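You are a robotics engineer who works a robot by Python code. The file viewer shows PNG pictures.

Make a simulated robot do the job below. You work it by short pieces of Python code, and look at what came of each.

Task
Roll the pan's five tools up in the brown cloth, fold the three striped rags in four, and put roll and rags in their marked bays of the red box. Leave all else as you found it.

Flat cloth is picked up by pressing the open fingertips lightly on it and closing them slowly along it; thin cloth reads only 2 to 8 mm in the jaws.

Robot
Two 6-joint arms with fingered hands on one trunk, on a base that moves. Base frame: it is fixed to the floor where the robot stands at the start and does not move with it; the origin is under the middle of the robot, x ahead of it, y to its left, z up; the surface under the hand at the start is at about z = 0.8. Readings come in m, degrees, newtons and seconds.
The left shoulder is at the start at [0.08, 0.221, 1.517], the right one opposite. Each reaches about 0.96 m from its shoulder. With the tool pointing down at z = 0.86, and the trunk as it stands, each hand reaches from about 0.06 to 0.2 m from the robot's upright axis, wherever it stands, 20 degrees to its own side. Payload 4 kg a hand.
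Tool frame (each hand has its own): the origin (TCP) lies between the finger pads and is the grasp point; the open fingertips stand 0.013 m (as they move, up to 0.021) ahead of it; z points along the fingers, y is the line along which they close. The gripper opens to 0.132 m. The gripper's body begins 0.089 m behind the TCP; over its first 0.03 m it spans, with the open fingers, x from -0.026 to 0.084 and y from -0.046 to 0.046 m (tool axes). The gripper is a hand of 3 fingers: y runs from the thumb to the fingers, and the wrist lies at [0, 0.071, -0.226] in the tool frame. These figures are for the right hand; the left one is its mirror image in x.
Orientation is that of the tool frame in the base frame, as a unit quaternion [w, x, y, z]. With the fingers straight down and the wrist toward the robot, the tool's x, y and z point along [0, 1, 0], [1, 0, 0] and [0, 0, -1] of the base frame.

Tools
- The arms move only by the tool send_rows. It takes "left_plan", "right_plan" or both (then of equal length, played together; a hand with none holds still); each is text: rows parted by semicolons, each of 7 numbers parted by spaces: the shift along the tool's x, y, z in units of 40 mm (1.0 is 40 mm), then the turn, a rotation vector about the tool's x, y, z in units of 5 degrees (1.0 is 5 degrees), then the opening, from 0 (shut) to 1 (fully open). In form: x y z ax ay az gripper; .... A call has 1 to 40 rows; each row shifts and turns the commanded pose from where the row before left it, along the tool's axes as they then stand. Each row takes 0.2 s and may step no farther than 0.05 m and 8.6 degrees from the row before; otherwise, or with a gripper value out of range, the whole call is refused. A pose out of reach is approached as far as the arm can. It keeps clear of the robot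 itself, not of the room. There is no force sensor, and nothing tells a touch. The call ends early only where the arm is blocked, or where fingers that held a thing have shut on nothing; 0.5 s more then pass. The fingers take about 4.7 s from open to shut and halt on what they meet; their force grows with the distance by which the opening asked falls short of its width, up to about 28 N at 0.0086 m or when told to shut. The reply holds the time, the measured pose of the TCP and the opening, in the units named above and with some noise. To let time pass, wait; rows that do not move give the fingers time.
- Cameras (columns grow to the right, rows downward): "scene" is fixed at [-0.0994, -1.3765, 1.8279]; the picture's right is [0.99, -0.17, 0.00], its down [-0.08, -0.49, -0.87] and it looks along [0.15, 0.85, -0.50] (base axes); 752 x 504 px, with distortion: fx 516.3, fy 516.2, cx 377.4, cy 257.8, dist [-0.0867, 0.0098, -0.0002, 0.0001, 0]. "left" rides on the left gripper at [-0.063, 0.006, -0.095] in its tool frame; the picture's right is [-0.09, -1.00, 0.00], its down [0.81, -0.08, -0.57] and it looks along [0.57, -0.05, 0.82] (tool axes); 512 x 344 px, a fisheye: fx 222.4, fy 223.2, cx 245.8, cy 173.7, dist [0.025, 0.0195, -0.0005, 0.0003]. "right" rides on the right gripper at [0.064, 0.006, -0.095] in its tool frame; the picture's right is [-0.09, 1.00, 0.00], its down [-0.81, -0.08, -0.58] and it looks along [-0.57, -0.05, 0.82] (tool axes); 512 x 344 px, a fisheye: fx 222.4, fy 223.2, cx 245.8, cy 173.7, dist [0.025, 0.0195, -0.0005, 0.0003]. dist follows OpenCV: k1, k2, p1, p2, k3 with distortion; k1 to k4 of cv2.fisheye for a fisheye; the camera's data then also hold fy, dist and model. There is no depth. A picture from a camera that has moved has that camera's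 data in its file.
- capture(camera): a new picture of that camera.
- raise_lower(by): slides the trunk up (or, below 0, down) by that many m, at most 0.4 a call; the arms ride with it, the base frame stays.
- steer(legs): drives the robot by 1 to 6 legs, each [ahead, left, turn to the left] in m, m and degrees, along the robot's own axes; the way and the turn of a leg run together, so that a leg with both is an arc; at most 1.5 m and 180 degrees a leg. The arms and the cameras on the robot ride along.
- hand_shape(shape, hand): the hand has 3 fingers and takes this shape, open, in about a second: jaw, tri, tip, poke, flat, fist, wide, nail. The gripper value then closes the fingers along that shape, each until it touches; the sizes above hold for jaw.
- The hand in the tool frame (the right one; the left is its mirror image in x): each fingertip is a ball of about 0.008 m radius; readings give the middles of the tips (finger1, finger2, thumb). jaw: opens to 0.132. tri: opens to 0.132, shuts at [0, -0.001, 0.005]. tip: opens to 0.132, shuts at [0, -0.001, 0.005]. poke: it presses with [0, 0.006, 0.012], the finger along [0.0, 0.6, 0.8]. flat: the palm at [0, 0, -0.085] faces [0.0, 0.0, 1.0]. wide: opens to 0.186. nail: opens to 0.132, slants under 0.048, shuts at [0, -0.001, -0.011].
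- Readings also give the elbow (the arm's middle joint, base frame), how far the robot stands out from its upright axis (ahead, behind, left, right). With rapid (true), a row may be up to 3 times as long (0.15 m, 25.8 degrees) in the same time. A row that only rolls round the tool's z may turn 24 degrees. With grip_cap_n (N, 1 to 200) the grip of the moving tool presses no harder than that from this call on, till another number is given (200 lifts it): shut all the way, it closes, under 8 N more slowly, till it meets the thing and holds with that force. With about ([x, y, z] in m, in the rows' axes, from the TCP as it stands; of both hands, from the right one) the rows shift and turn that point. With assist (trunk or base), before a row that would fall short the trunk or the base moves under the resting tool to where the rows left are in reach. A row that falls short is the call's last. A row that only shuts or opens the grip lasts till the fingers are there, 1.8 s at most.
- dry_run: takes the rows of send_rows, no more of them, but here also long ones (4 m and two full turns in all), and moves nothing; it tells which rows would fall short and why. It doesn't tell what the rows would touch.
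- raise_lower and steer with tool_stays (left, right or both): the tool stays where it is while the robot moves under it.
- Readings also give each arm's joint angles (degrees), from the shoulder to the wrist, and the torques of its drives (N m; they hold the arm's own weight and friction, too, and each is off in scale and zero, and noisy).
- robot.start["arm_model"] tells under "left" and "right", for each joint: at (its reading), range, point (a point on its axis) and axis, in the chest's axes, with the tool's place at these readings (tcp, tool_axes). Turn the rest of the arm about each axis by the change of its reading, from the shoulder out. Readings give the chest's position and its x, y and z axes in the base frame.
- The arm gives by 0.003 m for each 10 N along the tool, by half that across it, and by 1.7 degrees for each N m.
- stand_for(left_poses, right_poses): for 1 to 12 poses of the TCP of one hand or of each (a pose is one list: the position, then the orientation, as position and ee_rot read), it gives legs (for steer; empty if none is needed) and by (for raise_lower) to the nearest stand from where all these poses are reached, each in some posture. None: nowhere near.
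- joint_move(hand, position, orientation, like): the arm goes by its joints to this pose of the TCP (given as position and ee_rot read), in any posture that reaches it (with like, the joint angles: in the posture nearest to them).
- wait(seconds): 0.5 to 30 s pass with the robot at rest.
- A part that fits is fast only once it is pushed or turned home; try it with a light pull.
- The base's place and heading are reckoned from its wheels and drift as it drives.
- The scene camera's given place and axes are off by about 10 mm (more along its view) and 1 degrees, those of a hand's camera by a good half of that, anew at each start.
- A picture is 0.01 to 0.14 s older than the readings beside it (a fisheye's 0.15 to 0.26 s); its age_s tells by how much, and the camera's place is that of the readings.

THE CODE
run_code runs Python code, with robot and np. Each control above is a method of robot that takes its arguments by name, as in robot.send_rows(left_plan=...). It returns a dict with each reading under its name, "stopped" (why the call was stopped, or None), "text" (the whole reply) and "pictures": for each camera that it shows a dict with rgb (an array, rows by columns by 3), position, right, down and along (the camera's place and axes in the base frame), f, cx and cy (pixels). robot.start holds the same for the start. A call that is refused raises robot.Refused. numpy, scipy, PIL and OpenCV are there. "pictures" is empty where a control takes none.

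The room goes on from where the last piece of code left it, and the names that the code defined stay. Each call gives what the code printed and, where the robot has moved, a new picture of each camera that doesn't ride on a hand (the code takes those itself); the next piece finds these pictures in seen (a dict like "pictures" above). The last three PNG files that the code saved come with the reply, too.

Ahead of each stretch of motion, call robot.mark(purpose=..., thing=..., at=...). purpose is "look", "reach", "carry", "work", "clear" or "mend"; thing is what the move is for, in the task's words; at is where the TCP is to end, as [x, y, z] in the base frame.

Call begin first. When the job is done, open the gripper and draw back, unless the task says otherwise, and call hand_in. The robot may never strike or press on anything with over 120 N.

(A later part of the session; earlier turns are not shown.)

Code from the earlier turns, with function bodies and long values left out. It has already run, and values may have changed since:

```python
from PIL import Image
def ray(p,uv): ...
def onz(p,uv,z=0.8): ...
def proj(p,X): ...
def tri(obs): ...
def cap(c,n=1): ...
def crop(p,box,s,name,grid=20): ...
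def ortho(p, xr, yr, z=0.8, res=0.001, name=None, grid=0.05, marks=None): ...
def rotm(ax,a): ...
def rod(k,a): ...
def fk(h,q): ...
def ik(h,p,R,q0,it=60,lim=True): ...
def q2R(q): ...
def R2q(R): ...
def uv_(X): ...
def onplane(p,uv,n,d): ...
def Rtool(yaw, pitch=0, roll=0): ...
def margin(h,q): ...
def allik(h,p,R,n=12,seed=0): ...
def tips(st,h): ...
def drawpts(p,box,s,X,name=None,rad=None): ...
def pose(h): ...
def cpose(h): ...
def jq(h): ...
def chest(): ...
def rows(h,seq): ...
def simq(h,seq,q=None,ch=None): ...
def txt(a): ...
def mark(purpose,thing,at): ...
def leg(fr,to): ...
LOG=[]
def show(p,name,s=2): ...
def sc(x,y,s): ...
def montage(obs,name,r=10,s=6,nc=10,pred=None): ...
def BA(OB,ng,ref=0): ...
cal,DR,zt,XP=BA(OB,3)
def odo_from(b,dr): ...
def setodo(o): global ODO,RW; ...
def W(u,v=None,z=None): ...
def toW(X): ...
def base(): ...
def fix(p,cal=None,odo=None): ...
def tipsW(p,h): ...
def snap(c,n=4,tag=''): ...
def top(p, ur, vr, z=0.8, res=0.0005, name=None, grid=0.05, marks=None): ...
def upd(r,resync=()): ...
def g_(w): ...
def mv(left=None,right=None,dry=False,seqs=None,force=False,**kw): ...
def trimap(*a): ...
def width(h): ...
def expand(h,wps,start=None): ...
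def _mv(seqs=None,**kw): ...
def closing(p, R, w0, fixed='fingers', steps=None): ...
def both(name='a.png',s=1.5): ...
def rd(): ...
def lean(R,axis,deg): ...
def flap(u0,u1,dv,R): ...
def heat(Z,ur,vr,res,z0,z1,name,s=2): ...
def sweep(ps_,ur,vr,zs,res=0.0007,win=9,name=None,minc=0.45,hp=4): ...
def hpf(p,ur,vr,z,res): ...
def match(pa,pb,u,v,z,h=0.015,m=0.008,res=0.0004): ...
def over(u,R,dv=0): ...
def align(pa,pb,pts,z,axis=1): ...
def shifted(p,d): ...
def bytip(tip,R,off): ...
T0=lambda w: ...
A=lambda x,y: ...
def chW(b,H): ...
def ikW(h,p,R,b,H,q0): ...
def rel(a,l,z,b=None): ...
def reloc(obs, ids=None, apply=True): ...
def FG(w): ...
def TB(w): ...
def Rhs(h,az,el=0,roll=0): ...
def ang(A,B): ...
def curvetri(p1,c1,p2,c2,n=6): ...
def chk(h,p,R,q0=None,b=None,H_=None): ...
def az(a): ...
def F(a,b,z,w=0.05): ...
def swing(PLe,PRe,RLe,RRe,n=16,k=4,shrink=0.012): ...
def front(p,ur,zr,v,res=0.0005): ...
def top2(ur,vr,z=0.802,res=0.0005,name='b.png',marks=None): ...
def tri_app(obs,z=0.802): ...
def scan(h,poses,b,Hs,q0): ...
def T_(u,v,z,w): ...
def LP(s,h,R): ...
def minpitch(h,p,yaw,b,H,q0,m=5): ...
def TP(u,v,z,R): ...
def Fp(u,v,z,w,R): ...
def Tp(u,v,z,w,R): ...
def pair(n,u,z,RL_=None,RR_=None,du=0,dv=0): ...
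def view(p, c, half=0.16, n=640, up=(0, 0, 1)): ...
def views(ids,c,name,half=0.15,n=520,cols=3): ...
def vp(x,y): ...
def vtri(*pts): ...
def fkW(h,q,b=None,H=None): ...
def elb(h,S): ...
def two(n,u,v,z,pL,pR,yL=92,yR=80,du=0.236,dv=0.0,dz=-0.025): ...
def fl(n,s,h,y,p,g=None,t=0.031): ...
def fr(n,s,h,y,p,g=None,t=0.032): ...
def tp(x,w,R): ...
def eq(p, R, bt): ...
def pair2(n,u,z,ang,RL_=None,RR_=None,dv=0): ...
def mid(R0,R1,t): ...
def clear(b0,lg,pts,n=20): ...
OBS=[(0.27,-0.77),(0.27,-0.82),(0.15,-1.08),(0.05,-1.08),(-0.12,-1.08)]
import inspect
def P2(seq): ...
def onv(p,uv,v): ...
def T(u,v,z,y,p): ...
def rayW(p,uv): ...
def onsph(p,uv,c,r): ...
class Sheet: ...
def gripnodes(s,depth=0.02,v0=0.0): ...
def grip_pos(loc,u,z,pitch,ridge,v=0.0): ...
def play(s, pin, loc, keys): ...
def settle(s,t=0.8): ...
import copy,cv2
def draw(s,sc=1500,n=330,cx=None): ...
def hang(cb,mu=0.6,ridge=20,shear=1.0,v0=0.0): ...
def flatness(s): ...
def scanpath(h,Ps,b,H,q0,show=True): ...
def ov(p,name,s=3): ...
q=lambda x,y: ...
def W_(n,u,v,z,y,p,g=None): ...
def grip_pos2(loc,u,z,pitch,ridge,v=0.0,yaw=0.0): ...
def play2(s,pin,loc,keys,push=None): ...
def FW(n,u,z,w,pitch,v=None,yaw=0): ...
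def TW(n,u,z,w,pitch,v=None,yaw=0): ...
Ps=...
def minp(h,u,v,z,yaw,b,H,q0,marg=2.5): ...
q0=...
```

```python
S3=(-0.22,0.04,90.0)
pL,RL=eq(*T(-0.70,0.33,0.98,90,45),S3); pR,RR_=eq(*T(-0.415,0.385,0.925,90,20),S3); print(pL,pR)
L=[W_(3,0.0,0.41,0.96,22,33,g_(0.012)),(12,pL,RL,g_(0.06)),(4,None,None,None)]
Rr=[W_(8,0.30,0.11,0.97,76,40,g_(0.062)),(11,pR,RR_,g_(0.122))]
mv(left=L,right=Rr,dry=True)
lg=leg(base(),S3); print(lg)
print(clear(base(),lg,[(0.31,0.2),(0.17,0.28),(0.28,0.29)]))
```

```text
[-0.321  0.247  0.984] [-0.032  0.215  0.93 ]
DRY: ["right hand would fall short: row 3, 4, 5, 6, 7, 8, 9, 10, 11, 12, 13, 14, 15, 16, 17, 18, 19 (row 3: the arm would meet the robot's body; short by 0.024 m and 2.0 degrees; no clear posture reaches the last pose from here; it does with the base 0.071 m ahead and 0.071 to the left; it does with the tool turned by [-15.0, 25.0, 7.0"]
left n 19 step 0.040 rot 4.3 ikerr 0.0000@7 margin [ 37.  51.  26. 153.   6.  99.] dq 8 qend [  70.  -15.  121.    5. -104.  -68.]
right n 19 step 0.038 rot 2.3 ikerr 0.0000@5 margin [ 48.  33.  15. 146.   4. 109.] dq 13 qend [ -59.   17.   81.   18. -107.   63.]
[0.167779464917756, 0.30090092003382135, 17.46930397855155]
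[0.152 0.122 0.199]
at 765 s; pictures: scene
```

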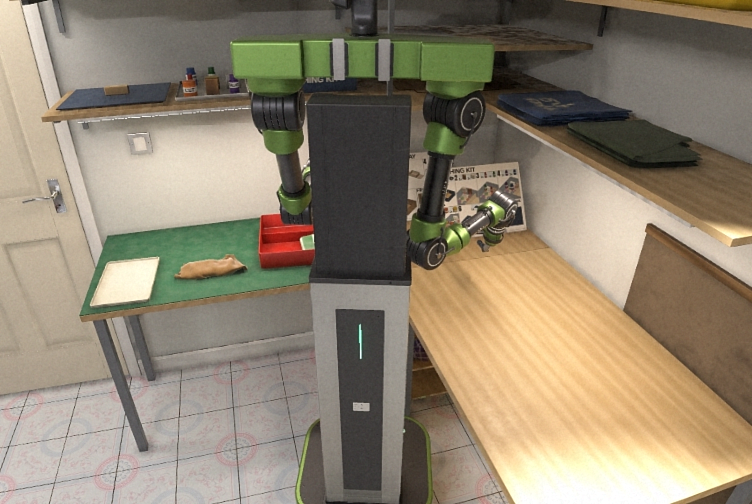

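```python
Rr=[W_(4,0.47,0.22,0.96,76,42,g_(0.04)),W_(6,0.25,0.27,0.96,74,34,g_(0.07)),(9,pR,RR_,g_(0.12))]
mv(left=L,right=Rr,dry=True)
for tgt in [T(-0.415,0.40,0.808,90,0),T(-0.415,0.40,0.86,90,0)]:
    p2,R2=eq(*tgt,S3)
    mv(left=L+[(6,None,None,None)],right=Rr+[(6,p2,R2,1.0)],dry=True)
```

```text
left n 19 step 0.040 rot 4.3 ikerr 0.0000@7 margin [ 37.  51.  26. 153.   6.  99.] dq 8 qend [  70.  -15.  121.    5. -104.  -68.]
right n 19 step 0.042 rot 4.2 ikerr 0.0001@2 margin [ 48.  49.  28. 146.   2. 109.] dq 12 qend [ -59.   17.   81.   18. -107.   63.]
left n 25 step 0.040 rot 4.3 ikerr 0.0000@7 margin [ 37.  51.  26. 153.   6.  99.] dq 8 qend [  70.  -15.  121.    5. -104.  -68.]
right n 25 step 0.042 rot 4.2 ikerr 0.0001@22 margin [ 48.  49.  18. 135.   2. 109.] dq 19 qend [-50.  40.  20.  29. -88.  42.]
left n 25 step 0.040 rot 4.3 ikerr 0.0000@7 margin [ 37.  51.  26. 153.   6.  99.] dq 8 qend [  70.  -15.  121.    5. -104.  -68.]
right n 25 step 0.042 rot 4.2 ikerr 0.0001@2 margin [ 48.  49.  28. 134.   2. 109.] dq 12 qend [ -50.   30.   48.   30. -104.   50.]
at 765 s; pictures: scene
```

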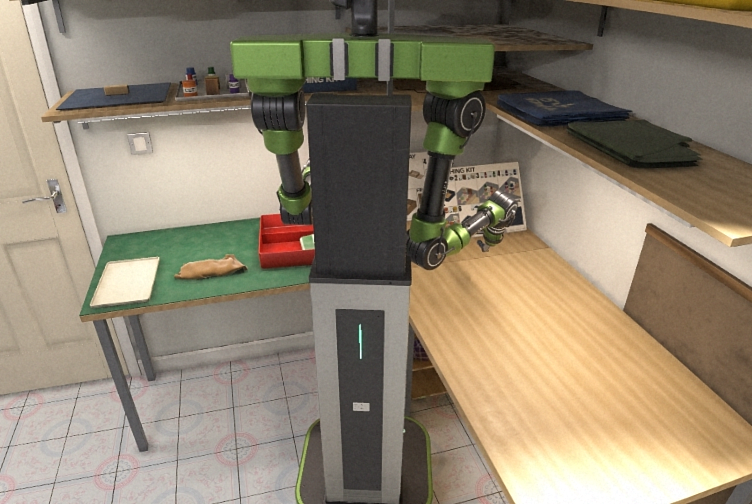

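```python
S3=(-0.24,0.045,90.0)
pL,RL=eq(*T(-0.71,0.33,0.98,90,45),S3); pR,RR_=eq(*T(-0.415,0.385,0.925,90,22),S3)
L=[W_(3,0.0,0.41,0.96,22,35,g_(0.012)),(12,pL,RL,g_(0.07)),(4,None,None,g_(0.09))]
Rr=[W_(4,0.47,0.22,0.96,76,47,g_(0.04)),W_(6,0.25,0.27,0.955,74,40,g_(0.072)),(9,pR,RR_,g_(0.122))]
mv(left=L,right=Rr,dry=True)
mark('reach','tool roll',(-0.415,0.385,0.93))
r=mv(left=L,right=Rr)
pr=snap('right'); pR0=pr
lg=leg(base(),S3); print(lg)
r=robot.steer(legs=[list(map(float,lg))]); print(r['stopped']); upd(r,('left','right'))
print(base(),pose('left')[0],pose('right')[0],chest()[0])
pl,pr=both('a.png'); ps=snap('scene')
crop(pR0,(0,0,512,344),3,'b.png',50)
```

```text
left n 19 step 0.040 rot 4.3 ikerr 0.0000@7 margin [ 37.  49.  25. 154.   7.  99.] dq 8 qend [  70.  -17.  122.    5. -104.  -69.]
right n 19 step 0.042 rot 3.3 ikerr 0.0000@2 margin [ 48.  48.  28. 148.   6. 109.] dq 12 qend [ -59.   13.   86.   16. -108.   63.]
left t 769.6 at [-0.314  0.24   0.985] err mm [-1.1  1.3  1.3] deg 0.2 w 0.0909 q [  70.  -17.  123.    5. -104.  -69.]
right t 769.6 at [-0.016  0.204  0.929] err mm [-1.6 -0.8 -0.3] deg 0.4 w 0.1236 q [ -59.   13.   86.   16. -108.   63.]
[0.16969170183696503, 0.3215079847901, 17.46930397855155]
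None
(-0.2284896352025582, 0.04672104987665483, 89.73069602144845) [-0.702  0.325  0.984] [-0.407  0.379  0.929] [-0.218  0.022  1.508]
at 772 s; pictures: scene, a.png, b.png
```

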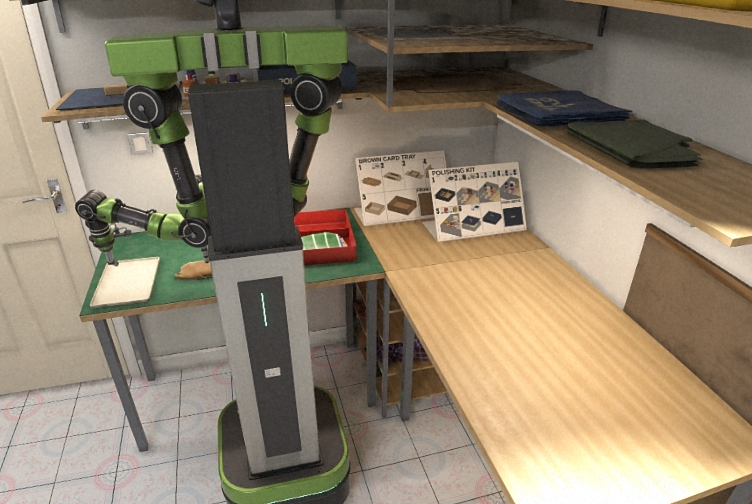

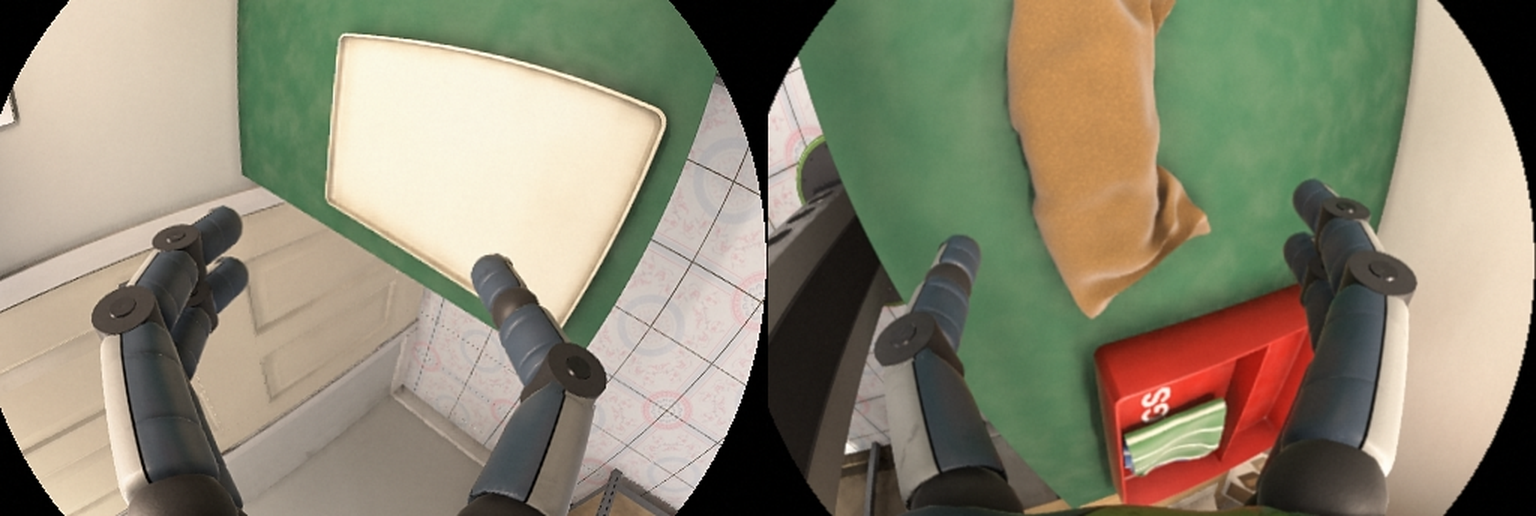

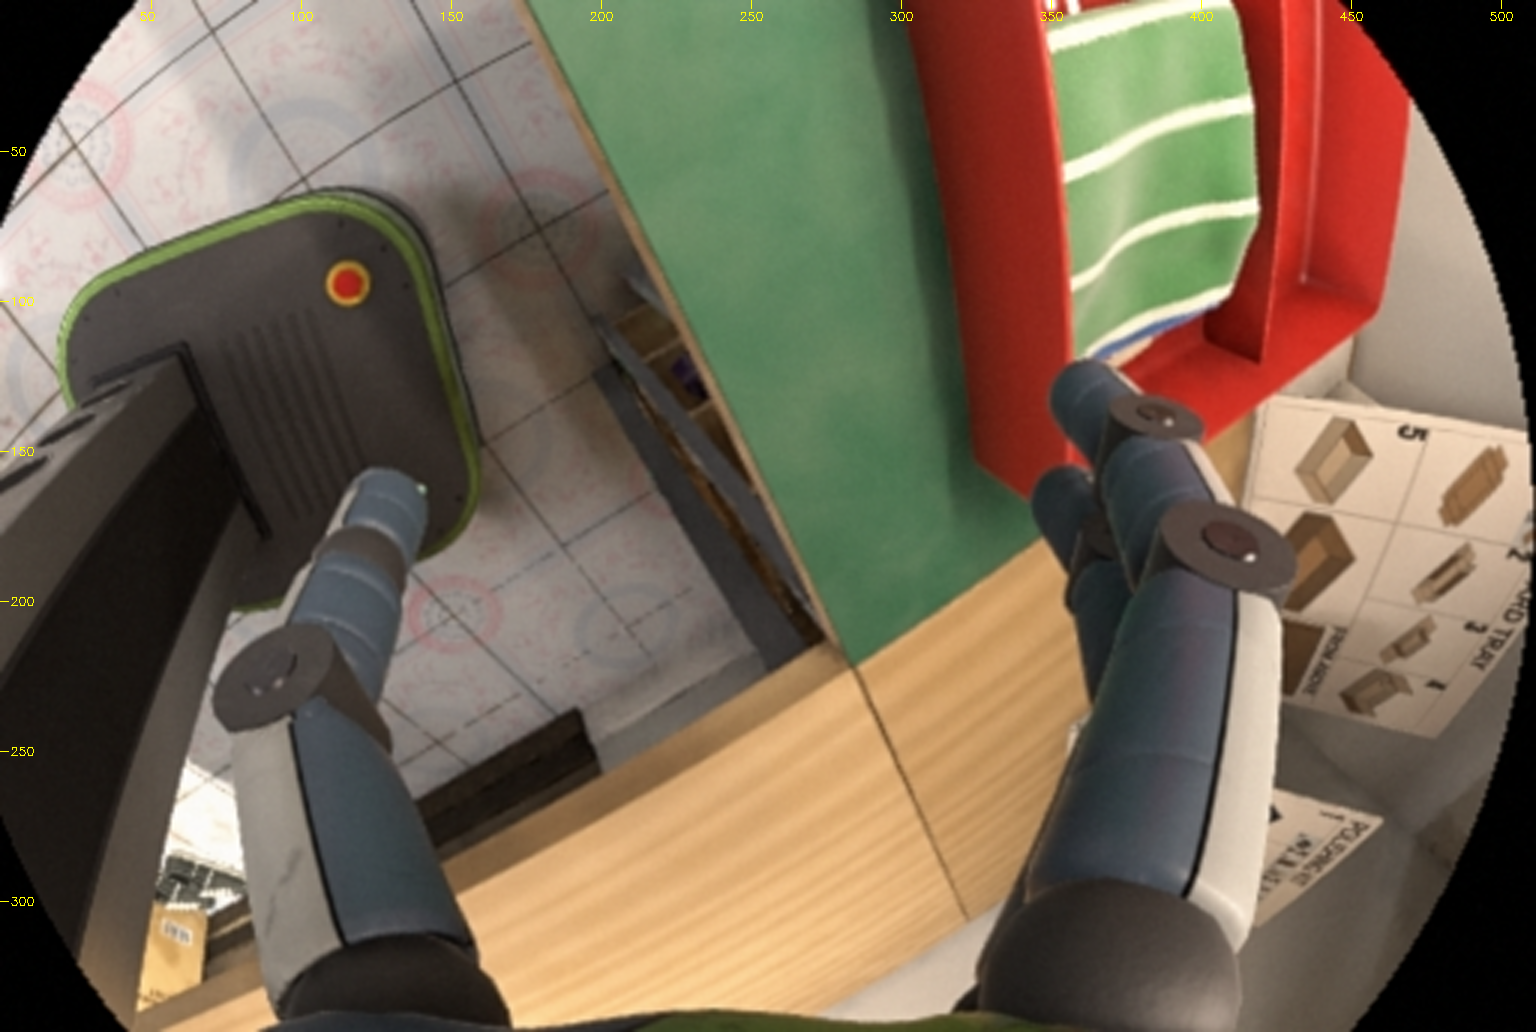

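```python
print(len(LOG),[ (i,np.round(fix(LOG[i])['position'],2)) for i in range(len(LOG)-4,len(LOG))])
ov(pl,'a.png'); ov(pr,'b.png')
```

```text
434 [(430, array([-0.08,  0.19,  1.03])), (431, array([-0.63,  0.26,  1.05])), (432, array([-0.47,  0.35,  1.02])), (433, array([-0.23, -1.36,  1.84]))]
at 772 s; pictures: a.png, b.png
```

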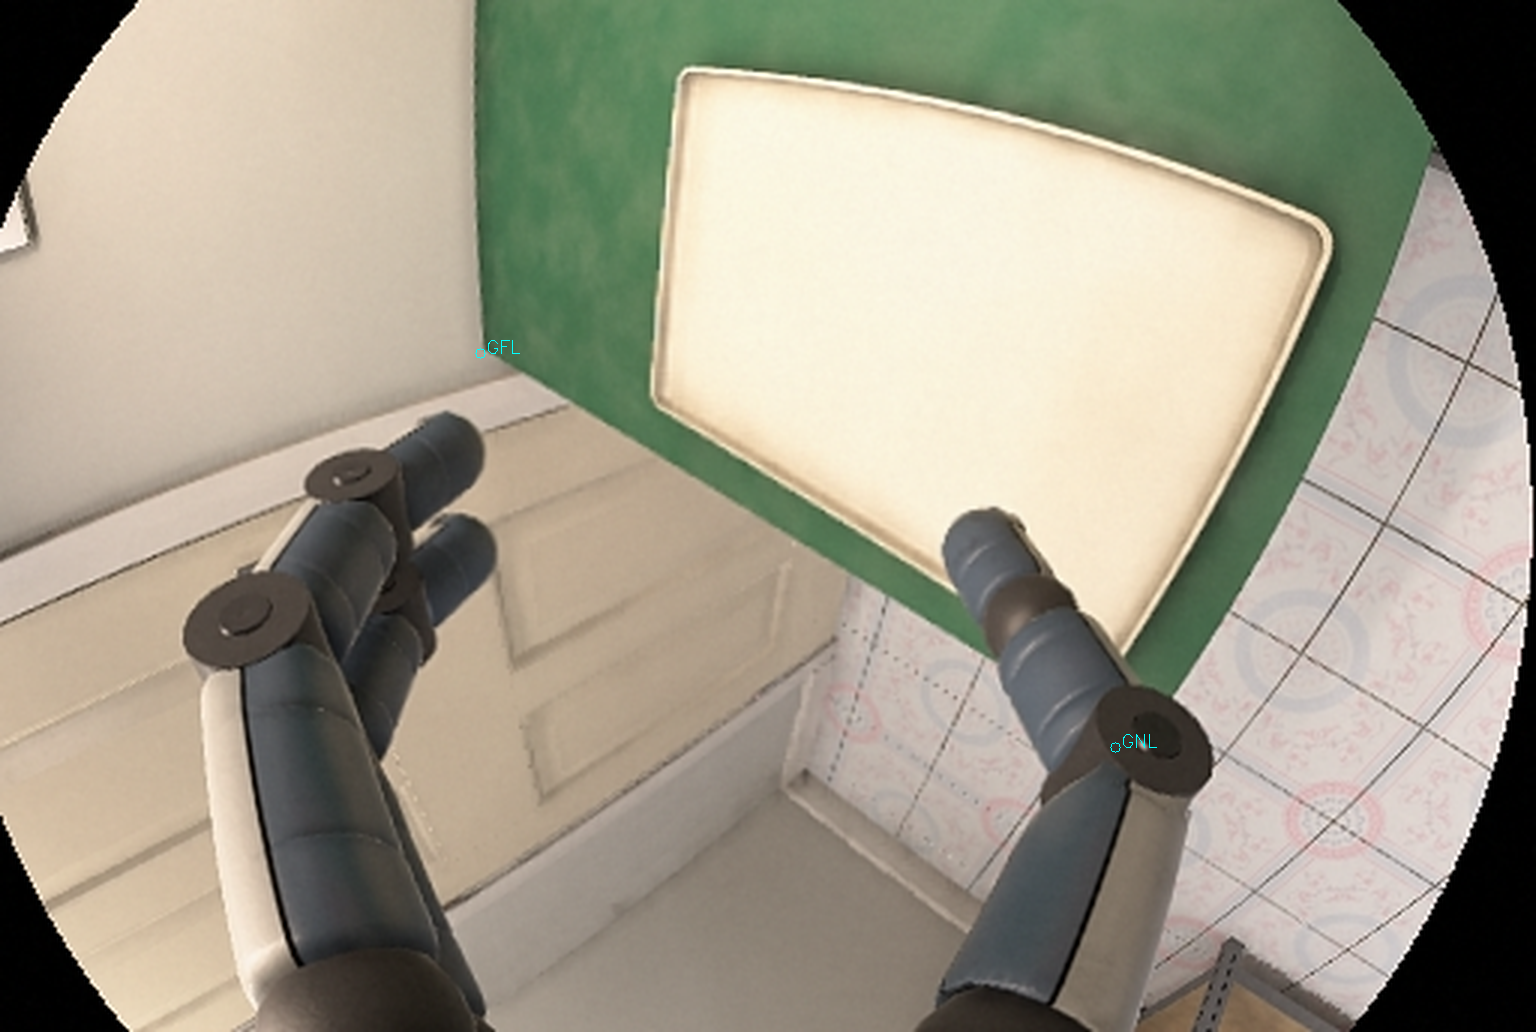

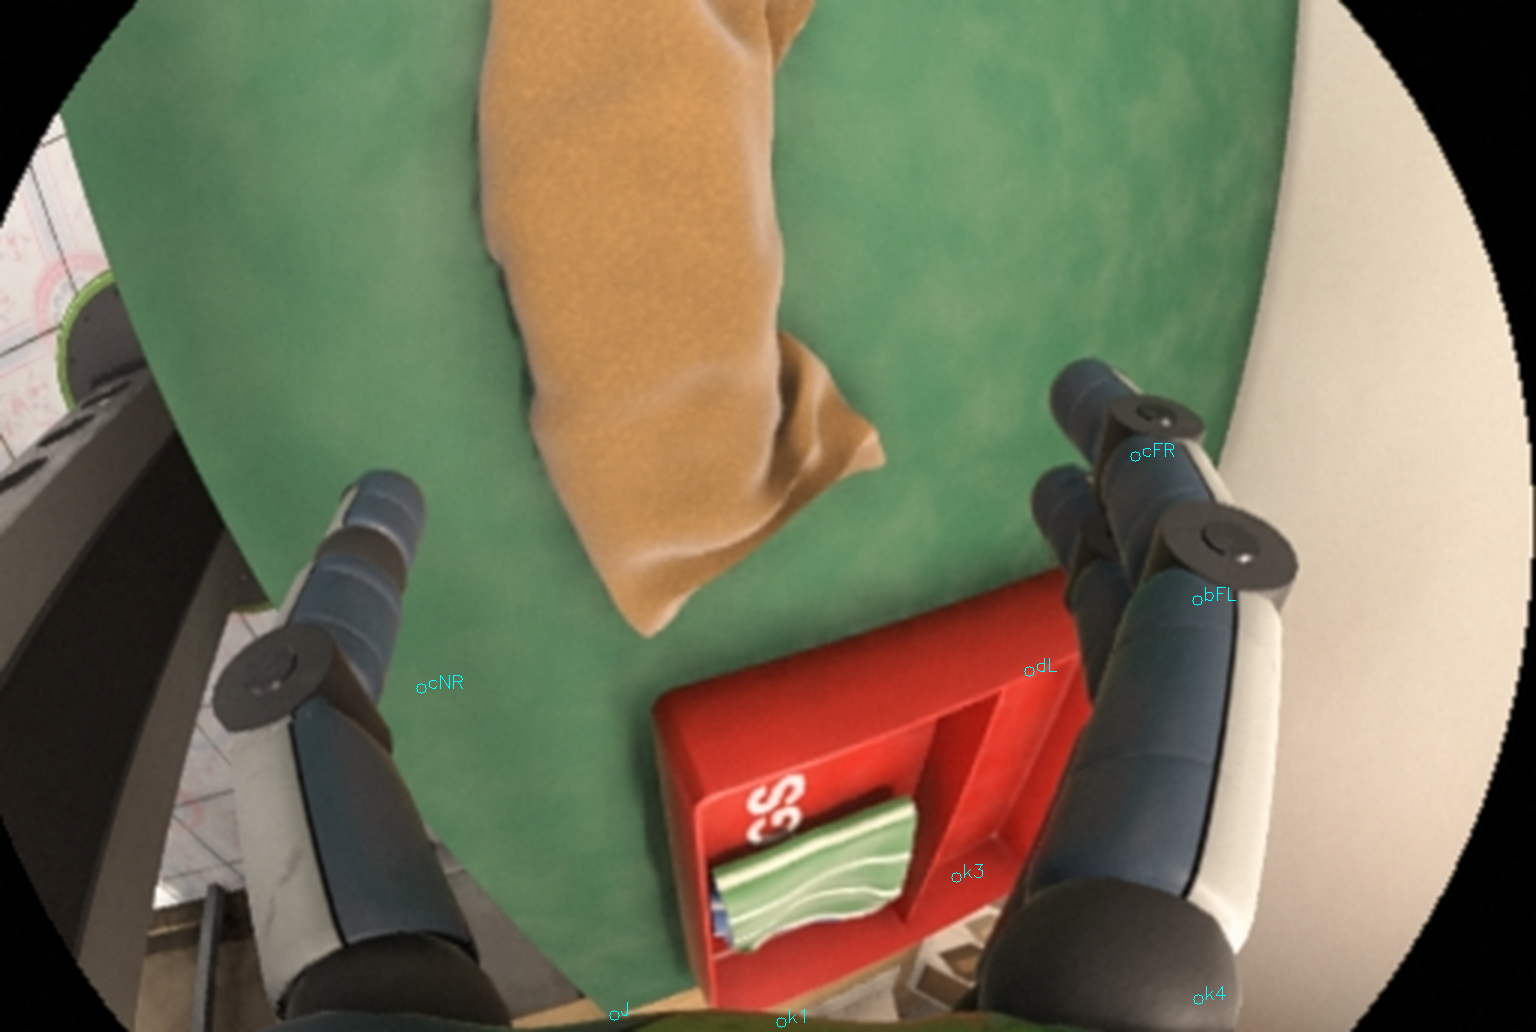

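```python
reloc([(431,XP['GFL'],q(485,349)) if callable(q) else (431,XP['GFL'],(161.2,115.8)),(432,XP['J'],(202.5,336.5))],apply=False)
top(pr,(-0.56,-0.18),(0.28,0.54),0.818,0.0003,'a.png')
crop(ps,(160,240,230,295),12,'b.png',10)
for w in (0.0,0.03,0.05,0.132): print(w,FG(w),TB(w))
print(onz(pr,(218,236),0.80),onz(pr,(232,268),0.874))
```

```text
drift mm,deg [-5.214  7.085] 0.01619758251883759 res [[-0.7, 0.3], [0.1, 2.6]]
0.0 [0, 0.008, 0.005] [0, -0.009, 0.004]
0.03 [0, 0.023, 0.005] [0, -0.024, 0.004]
0.05 [0, 0.033, 0.005] [0, -0.034, 0.004]
0.132 [0, 0.07400000000000001, 0.005] [0, -0.075, 0.004]
[[-0.209  0.367  0.8  ]] [[-0.228  0.367  0.874]]
at 772 s; pictures: a.png, b.png
```

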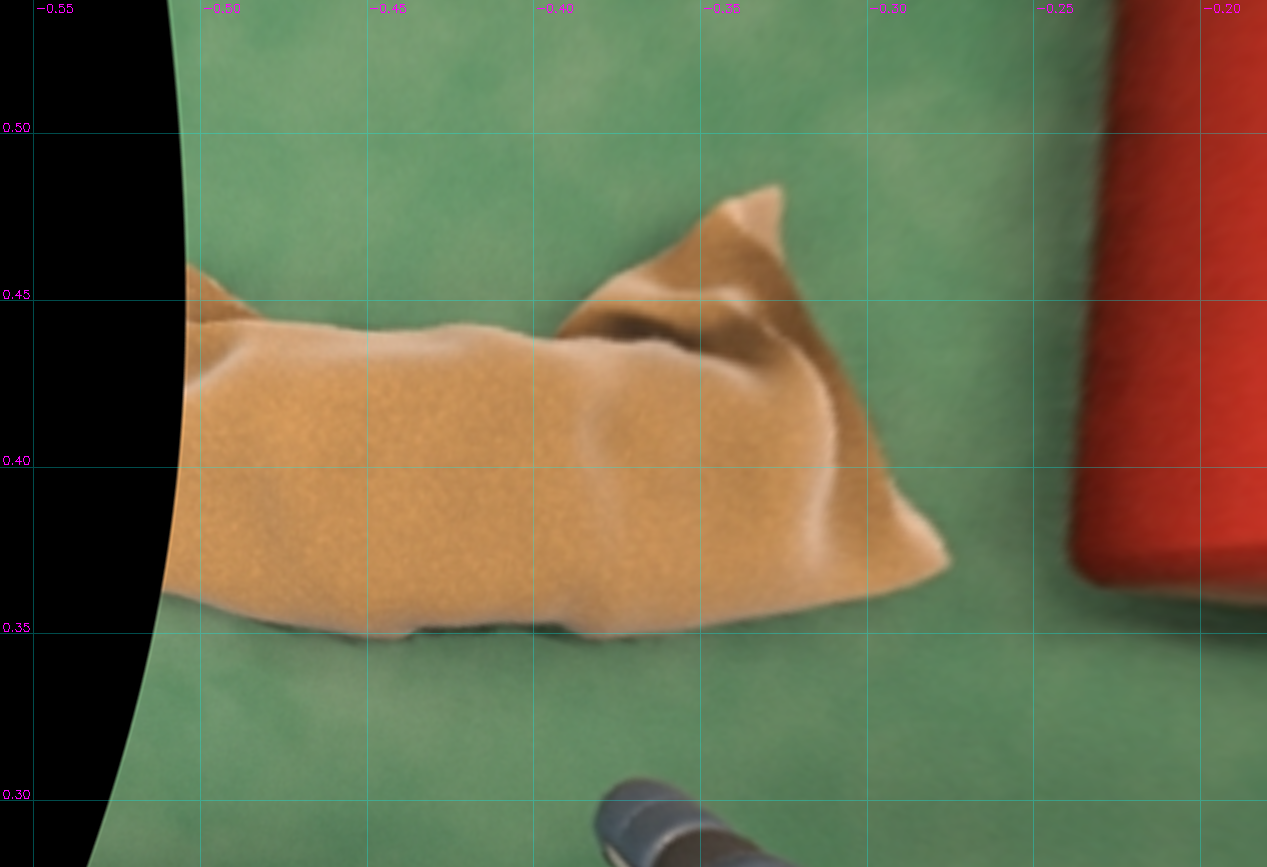

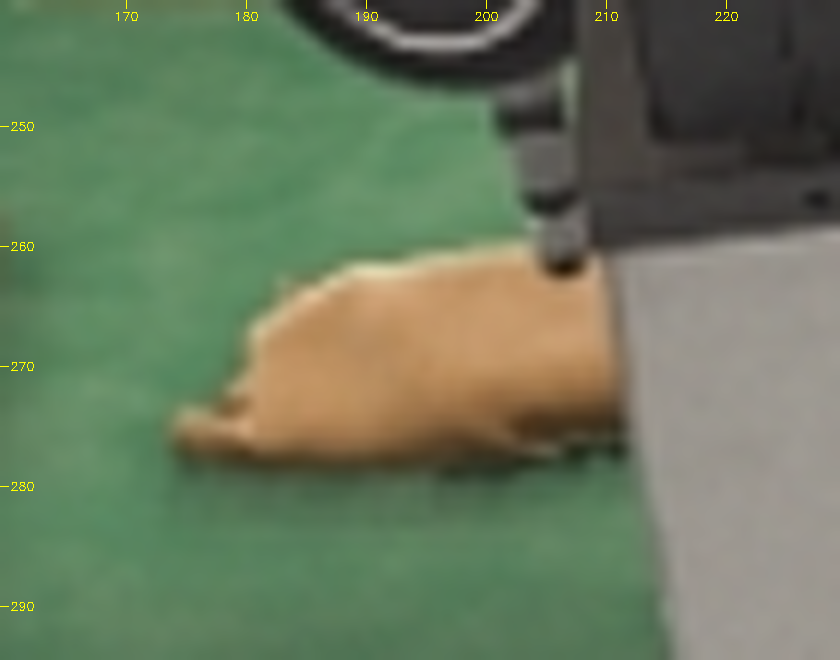

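```python
ids=[]
for i in range(len(LOG)):
    p=fix(LOG[i]); c=p['position']
    if -0.62<c[0]<-0.25 and 0.2<c[1]<0.6 and c[2]<1.2 and p['rgb'].shape[1]==512: ids.append(i)
print([(i,np.round(fix(LOG[i])['position'],2).tolist()) for i in ids[-30:]])
sel=ids[-13:-1]
ims=[]
for i in sel:
    a=fix(LOG[i])['rgb'].copy(); cv2.putText(a,str(i),(5,20),0,0.7,(255,255,0),2); ims.append(a)
Image.fromarray(np.vstack([np.hstack(ims[k:k+3]) for k in range(0,12,3)])).save('a.png')
```

```text
[(78, [-0.47, 0.46, 0.98]), (79, [-0.6, 0.47, 1.01]), (80, [-0.33, 0.45, 1.01]), (81, [-0.6, 0.47, 1.01]), (82, [-0.49, 0.45, 0.91]), (83, [-0.6, 0.47, 1.01]), (84, [-0.48, 0.48, 1.0]), (86, [-0.6, 0.47, 1.01]), (87, [-0.48, 0.48, 1.0]), (88, [-0.6, 0.47, 1.01]), (89, [-0.49, 0.44, 0.93]), (90, [-0.6, 0.47, 1.01]), (91, [-0.49, 0.44, 0.93]), (93, [-0.6, 0.47, 1.01]), (94, [-0.42, 0.36, 0.92]), (95, [-0.6, 0.47, 1.01]), (96, [-0.42, 0.36, 0.92]), (97, [-0.49, 0.45, 0.96]), (98, [-0.37, 0.33, 0.93]), (99, [-0.61, 0.42, 1.0]), (100, [-0.48, 0.41, 0.99]), (101, [-0.61, 0.43, 1.0]), (102, [-0.48, 0.46, 0.91]), (103, [-0.61, 0.43, 1.0]), (104, [-0.48, 0.51, 0.97]), (106, [-0.61, 0.43, 1.0]), (107, [-0.48, 0.41, 0.92]), (108, [-0.61, 0.42, 1.0]), (109, [-0.48, 0.41, 1.0]), (432, [-0.47, 0.35, 1.02])]
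at 772 s; pictures: a.png
```

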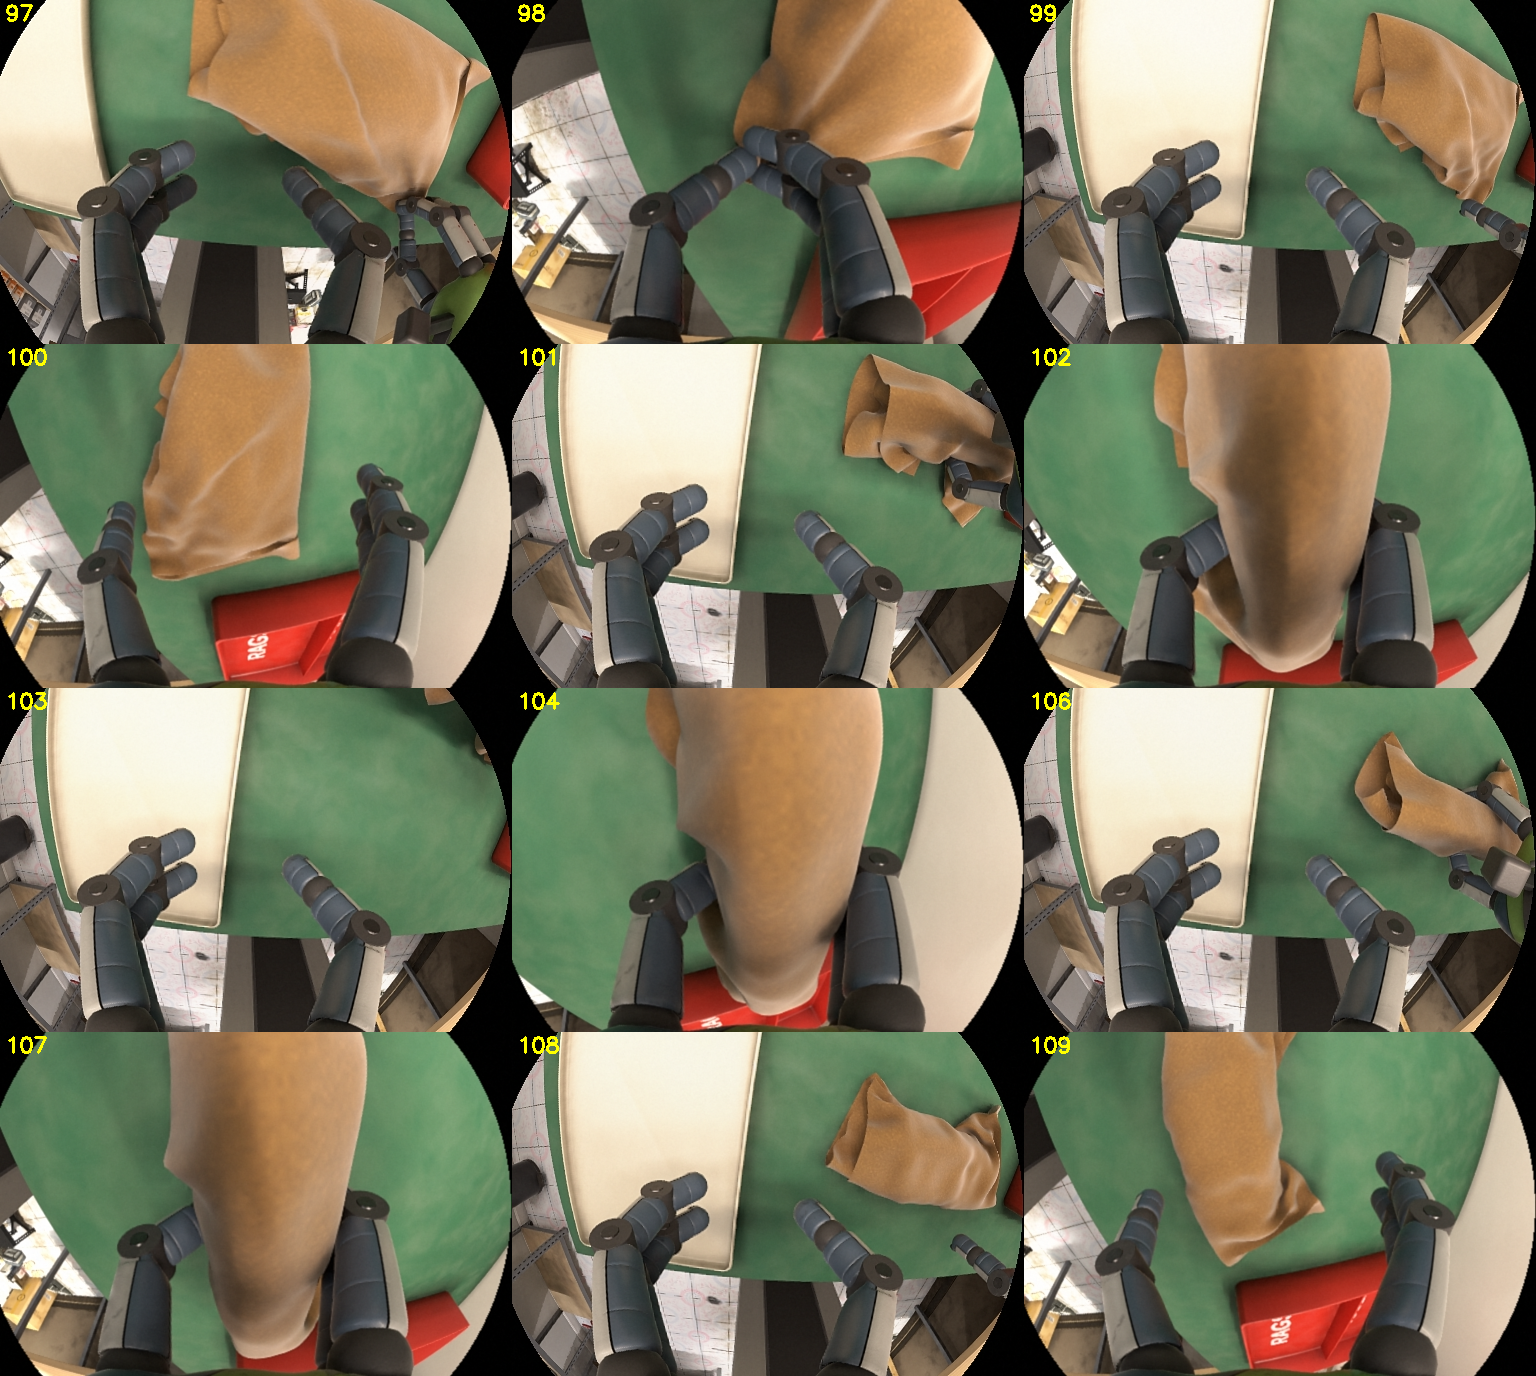

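```python
p109=fix(LOG[109])
top(p109,(-0.56,-0.18),(0.28,0.54),0.818,0.0003,'a.png')
for i in (102,104,107,109): 
    p=fix(LOG[i]); print(i,p['position'])
print([k for k in LOG[107].keys()] if isinstance(LOG[107],dict) else type(LOG[107]))
```

```text
102 [-0.477  0.456  0.913]
104 [-0.477  0.511  0.969]
107 [-0.477  0.405  0.918]
109 [-0.477  0.406  1.   ]
['position', 'right', 'down', 'along', 'f', 'cx', 'cy', 'fy', 'dist', 'model', 'age_s', 'rgb', 'cam', 'tag', 'id', 'base', 'odo', 'st']
at 772 s; pictures: a.png
```

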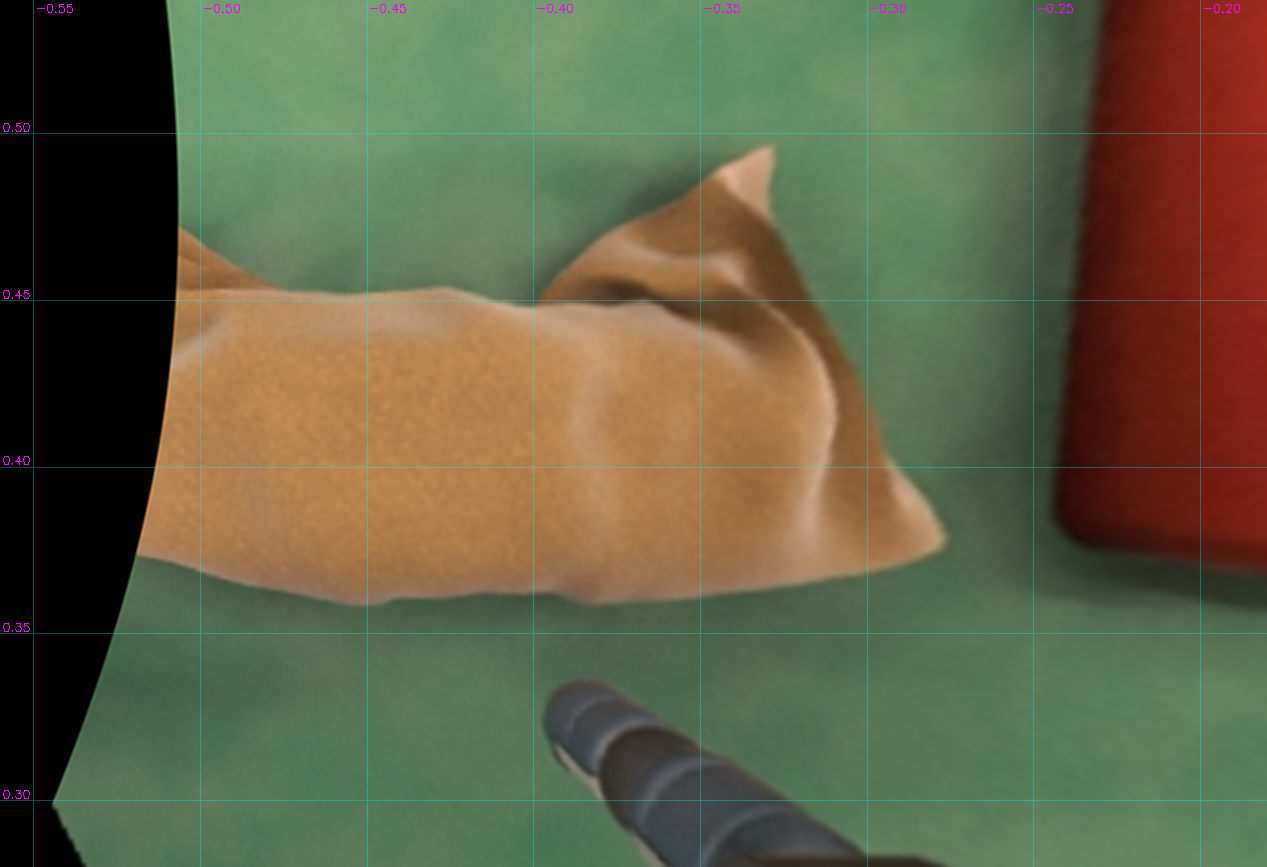

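```python
for i in (102,104,107):
    try: print(i,{k:(np.round(v,4).tolist() if not isinstance(v,(dict,str)) else '..') for k,v in LOG[i]['st'].items() if 'right' in k and ('open' in k or 'grip' in k or 'width' in k or 'tip' in k)})
    except Exception as e: print(e, type(LOG[i]['st']))
R0=Rtool(90,0)
Rr=[(4,np.array([-0.411,0.394,0.862]),Rtool(90,5),1.0),(4,np.array([-0.411,0.396,0.8128]),R0,1.0)]
mv(right=Rr,dry=True)
```

```text
102 {'right_gripper_width': 0.0148, 'right_fingertips': [[0.0114, 0.0201, 0.0036], [-0.0116, 0.0161, 0.0045], [-0.0005, -0.0049, 0.001]]}
104 {'right_gripper_width': 0.0109, 'right_fingertips': [[0.0128, 0.0161, 0.0025], [-0.0116, 0.0132, 0.0038], [-0.0005, -0.0036, 0.0022]]}
107 {'right_gripper_width': 0.0109, 'right_fingertips': [[0.0128, 0.0161, 0.0025], [-0.0119, 0.0134, 0.0032], [-0.0005, -0.0036, 0.0022]]}
right n 8 step 0.020 rot 4.2 ikerr 0.0001@7 margin [ 50.  81.  32. 135.   7. 111.] dq 8 qend [-49.  32.  34.  29. -95.  44.]
at 772 s; pictures: scene
```

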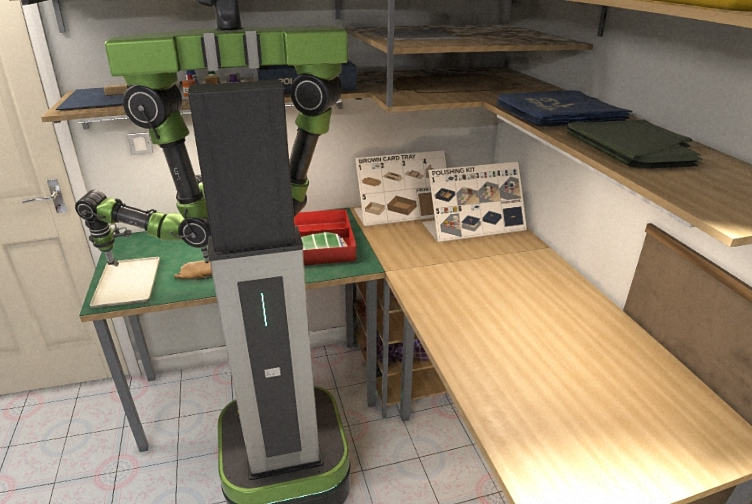

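```python
def toolpt(p,h,uv,x,camp):
    # ray in tool frame
    st=LOG[p['id']]['st'] if 'st' not in p else p['st']
    o,d=rayW(p,uv)
    Rc=np.array([p['right'],p['down'],p['along']]) # cam axes in room
    A=np.array([[-0.09,1.0,0.0],[-0.81,-0.08,-0.58],[-0.57,-0.05,0.82]]) if h=='right' else np.array([[-0.09,-1.0,0],[0.81,-0.08,-0.57],[0.57,-0.05,0.82]])
    dt=A.T@(Rc@d); camp=np.array(camp)
    return (camp+dt*(x-camp[0])/dt[0]).round(4)
cr=[0.064,0.006,-0.095]; cl=[-0.063,0.006,-0.095]
print('w.124',toolpt(pr,'right',(90,225),0.011,cr),toolpt(pr,'right',(409,181),0.023,cr), 'outer',toolpt(pr,'right',(71,232),0.011,cr),toolpt(pr,'right',(432,190),0.023,cr))
print('w.02',toolpt(pr,'right',(117,215),0.011,cr),toolpt(pr,'right',(367,171),0.023,cr))
print('w0',toolpt(pl,'left',(333,229),-0.011,cl),toolpt(pl,'left',(146,196),-0.023,cl))
print('w.043',toolpt(pl,'left',(368,238),-0.011,cl),toolpt(pl,'left',(104,201),-0.023,cl))
print('w.052',toolpt(pl,'left',(371,240),-0.011,cl),toolpt(pl,'left',(98,203),-0.023,cl))
print('w.09',toolpt(pl,'left',(385,246),-0.011,cl),toolpt(pl,'left',(83,206),-0.023,cl))
print('roll',toolpt(pr,'right',(139,211),0.011,cr),toolpt(pr,'right',(360,172),0.023,cr))
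```

```text
w.124 [ 0.011 -0.061 -0.046] [ 0.023  0.056 -0.047] outer [ 0.011 -0.07  -0.051] [ 0.023  0.062 -0.053]
w.02 [ 0.011 -0.05  -0.041] [ 0.023  0.043 -0.04 ]
w0 [-0.011 -0.028 -0.049] [-0.023  0.03  -0.052]
w.043 [-0.011 -0.041 -0.053] [-0.023  0.042 -0.056]
w.052 [-0.011 -0.042 -0.054] [-0.023  0.043 -0.057]
w.09 [-0.011 -0.046 -0.057] [-0.023  0.047 -0.059]
roll [ 0.011 -0.04  -0.038] [ 0.023  0.04  -0.04 ]
at 772 s; pictures: none, as the robot has not moved
```

```python
mark('reach','tool roll',Rr[-1][1])
r=mv(right=Rr); rd()
pr=snap('right'); crop(pr,(0,0,512,344),2.5,'a.png',50)
```

```text
right t 775.3 at [-0.41   0.396  0.814] err mm [ 1.1 -0.5  1. ] deg 0.4 w 0.1318 q [-50.  31.  37.  29. -96.  45.]
left tipsW [[-0.6889, 0.3663, 1.0173], [-0.7133, 0.3665, 1.0185], [-0.7014, 0.2892, 0.9434]] tool [[-0.0121, 0.0528, 0.0063], [0.0123, 0.0537, 0.0055], [0.0, -0.054, 0.0042]] tq [-0.08, 2.92, -0.45, 7.67, 0.19, 0.02, -0.01]
right tipsW [[-0.4222, 0.4696, 0.8094], [-0.3985, 0.4701, 0.8088], [-0.4095, 0.321, 0.809]] tool [[0.0121, 0.0741, 0.0049], [-0.0116, 0.0745, 0.0054], [-0.0003, -0.0746, 0.0043]] tq [2.26, 24.23, 0.0, 4.84, -0.05, -0.76, -0.02]
at 775 s; pictures: scene, a.png
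```

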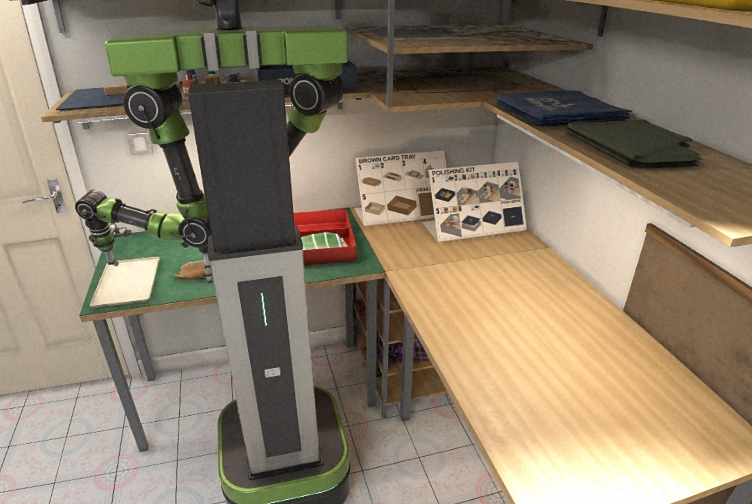

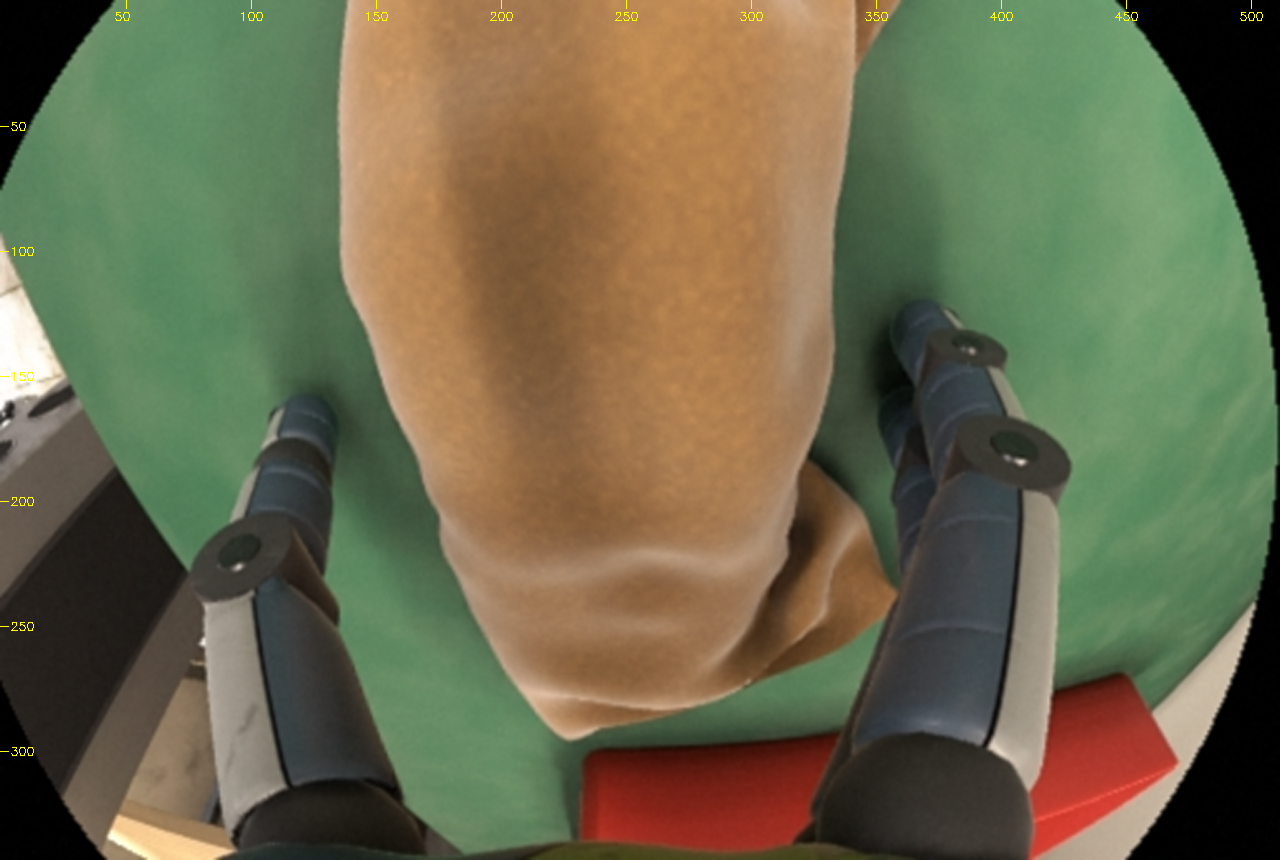

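```python
Rr=[(1,np.array([-0.4115,0.396,0.8118]),R0,1.0),(1,None,None,0.0),(3,None,None,0.0)]
r=mv(right=Rr,grip_cap_n=16); rd()
pr=snap('right'); ps=snap('scene'); crop(pr,(0,0,512,344),2.5,'a.png',50); crop(ps,(160,230,230,295),12,'b.png',10)
```

```text
right t 780.8 at [-0.41   0.397  0.814] err mm [1.4 0.5 1.7] deg 0.3 w 0.0289 q [-49.  31.  36.  29. -95.  44.]
left tipsW [[-0.6888, 0.3664, 1.0174], [-0.7132, 0.3666, 1.0186], [-0.7013, 0.2893, 0.9435]] tool [[-0.0121, 0.0528, 0.0063], [0.0123, 0.0537, 0.0055], [0.0, -0.054, 0.0042]] tq [0.34, 3.04, -0.52, 7.45, 0.23, 0.09, -0.03]
right tipsW [[-0.4225, 0.4148, 0.809], [-0.3986, 0.4175, 0.8104], [-0.4098, 0.3792, 0.8132]] tool [[0.0124, 0.0183, 0.0046], [-0.0115, 0.0209, 0.0032], [-0.0002, -0.0173, 0.0002]] tq [1.69, 19.89, 0.34, 4.19, 0.45, -0.91, -0.04]
at 781 s; pictures: scene, a.png, b.png
```

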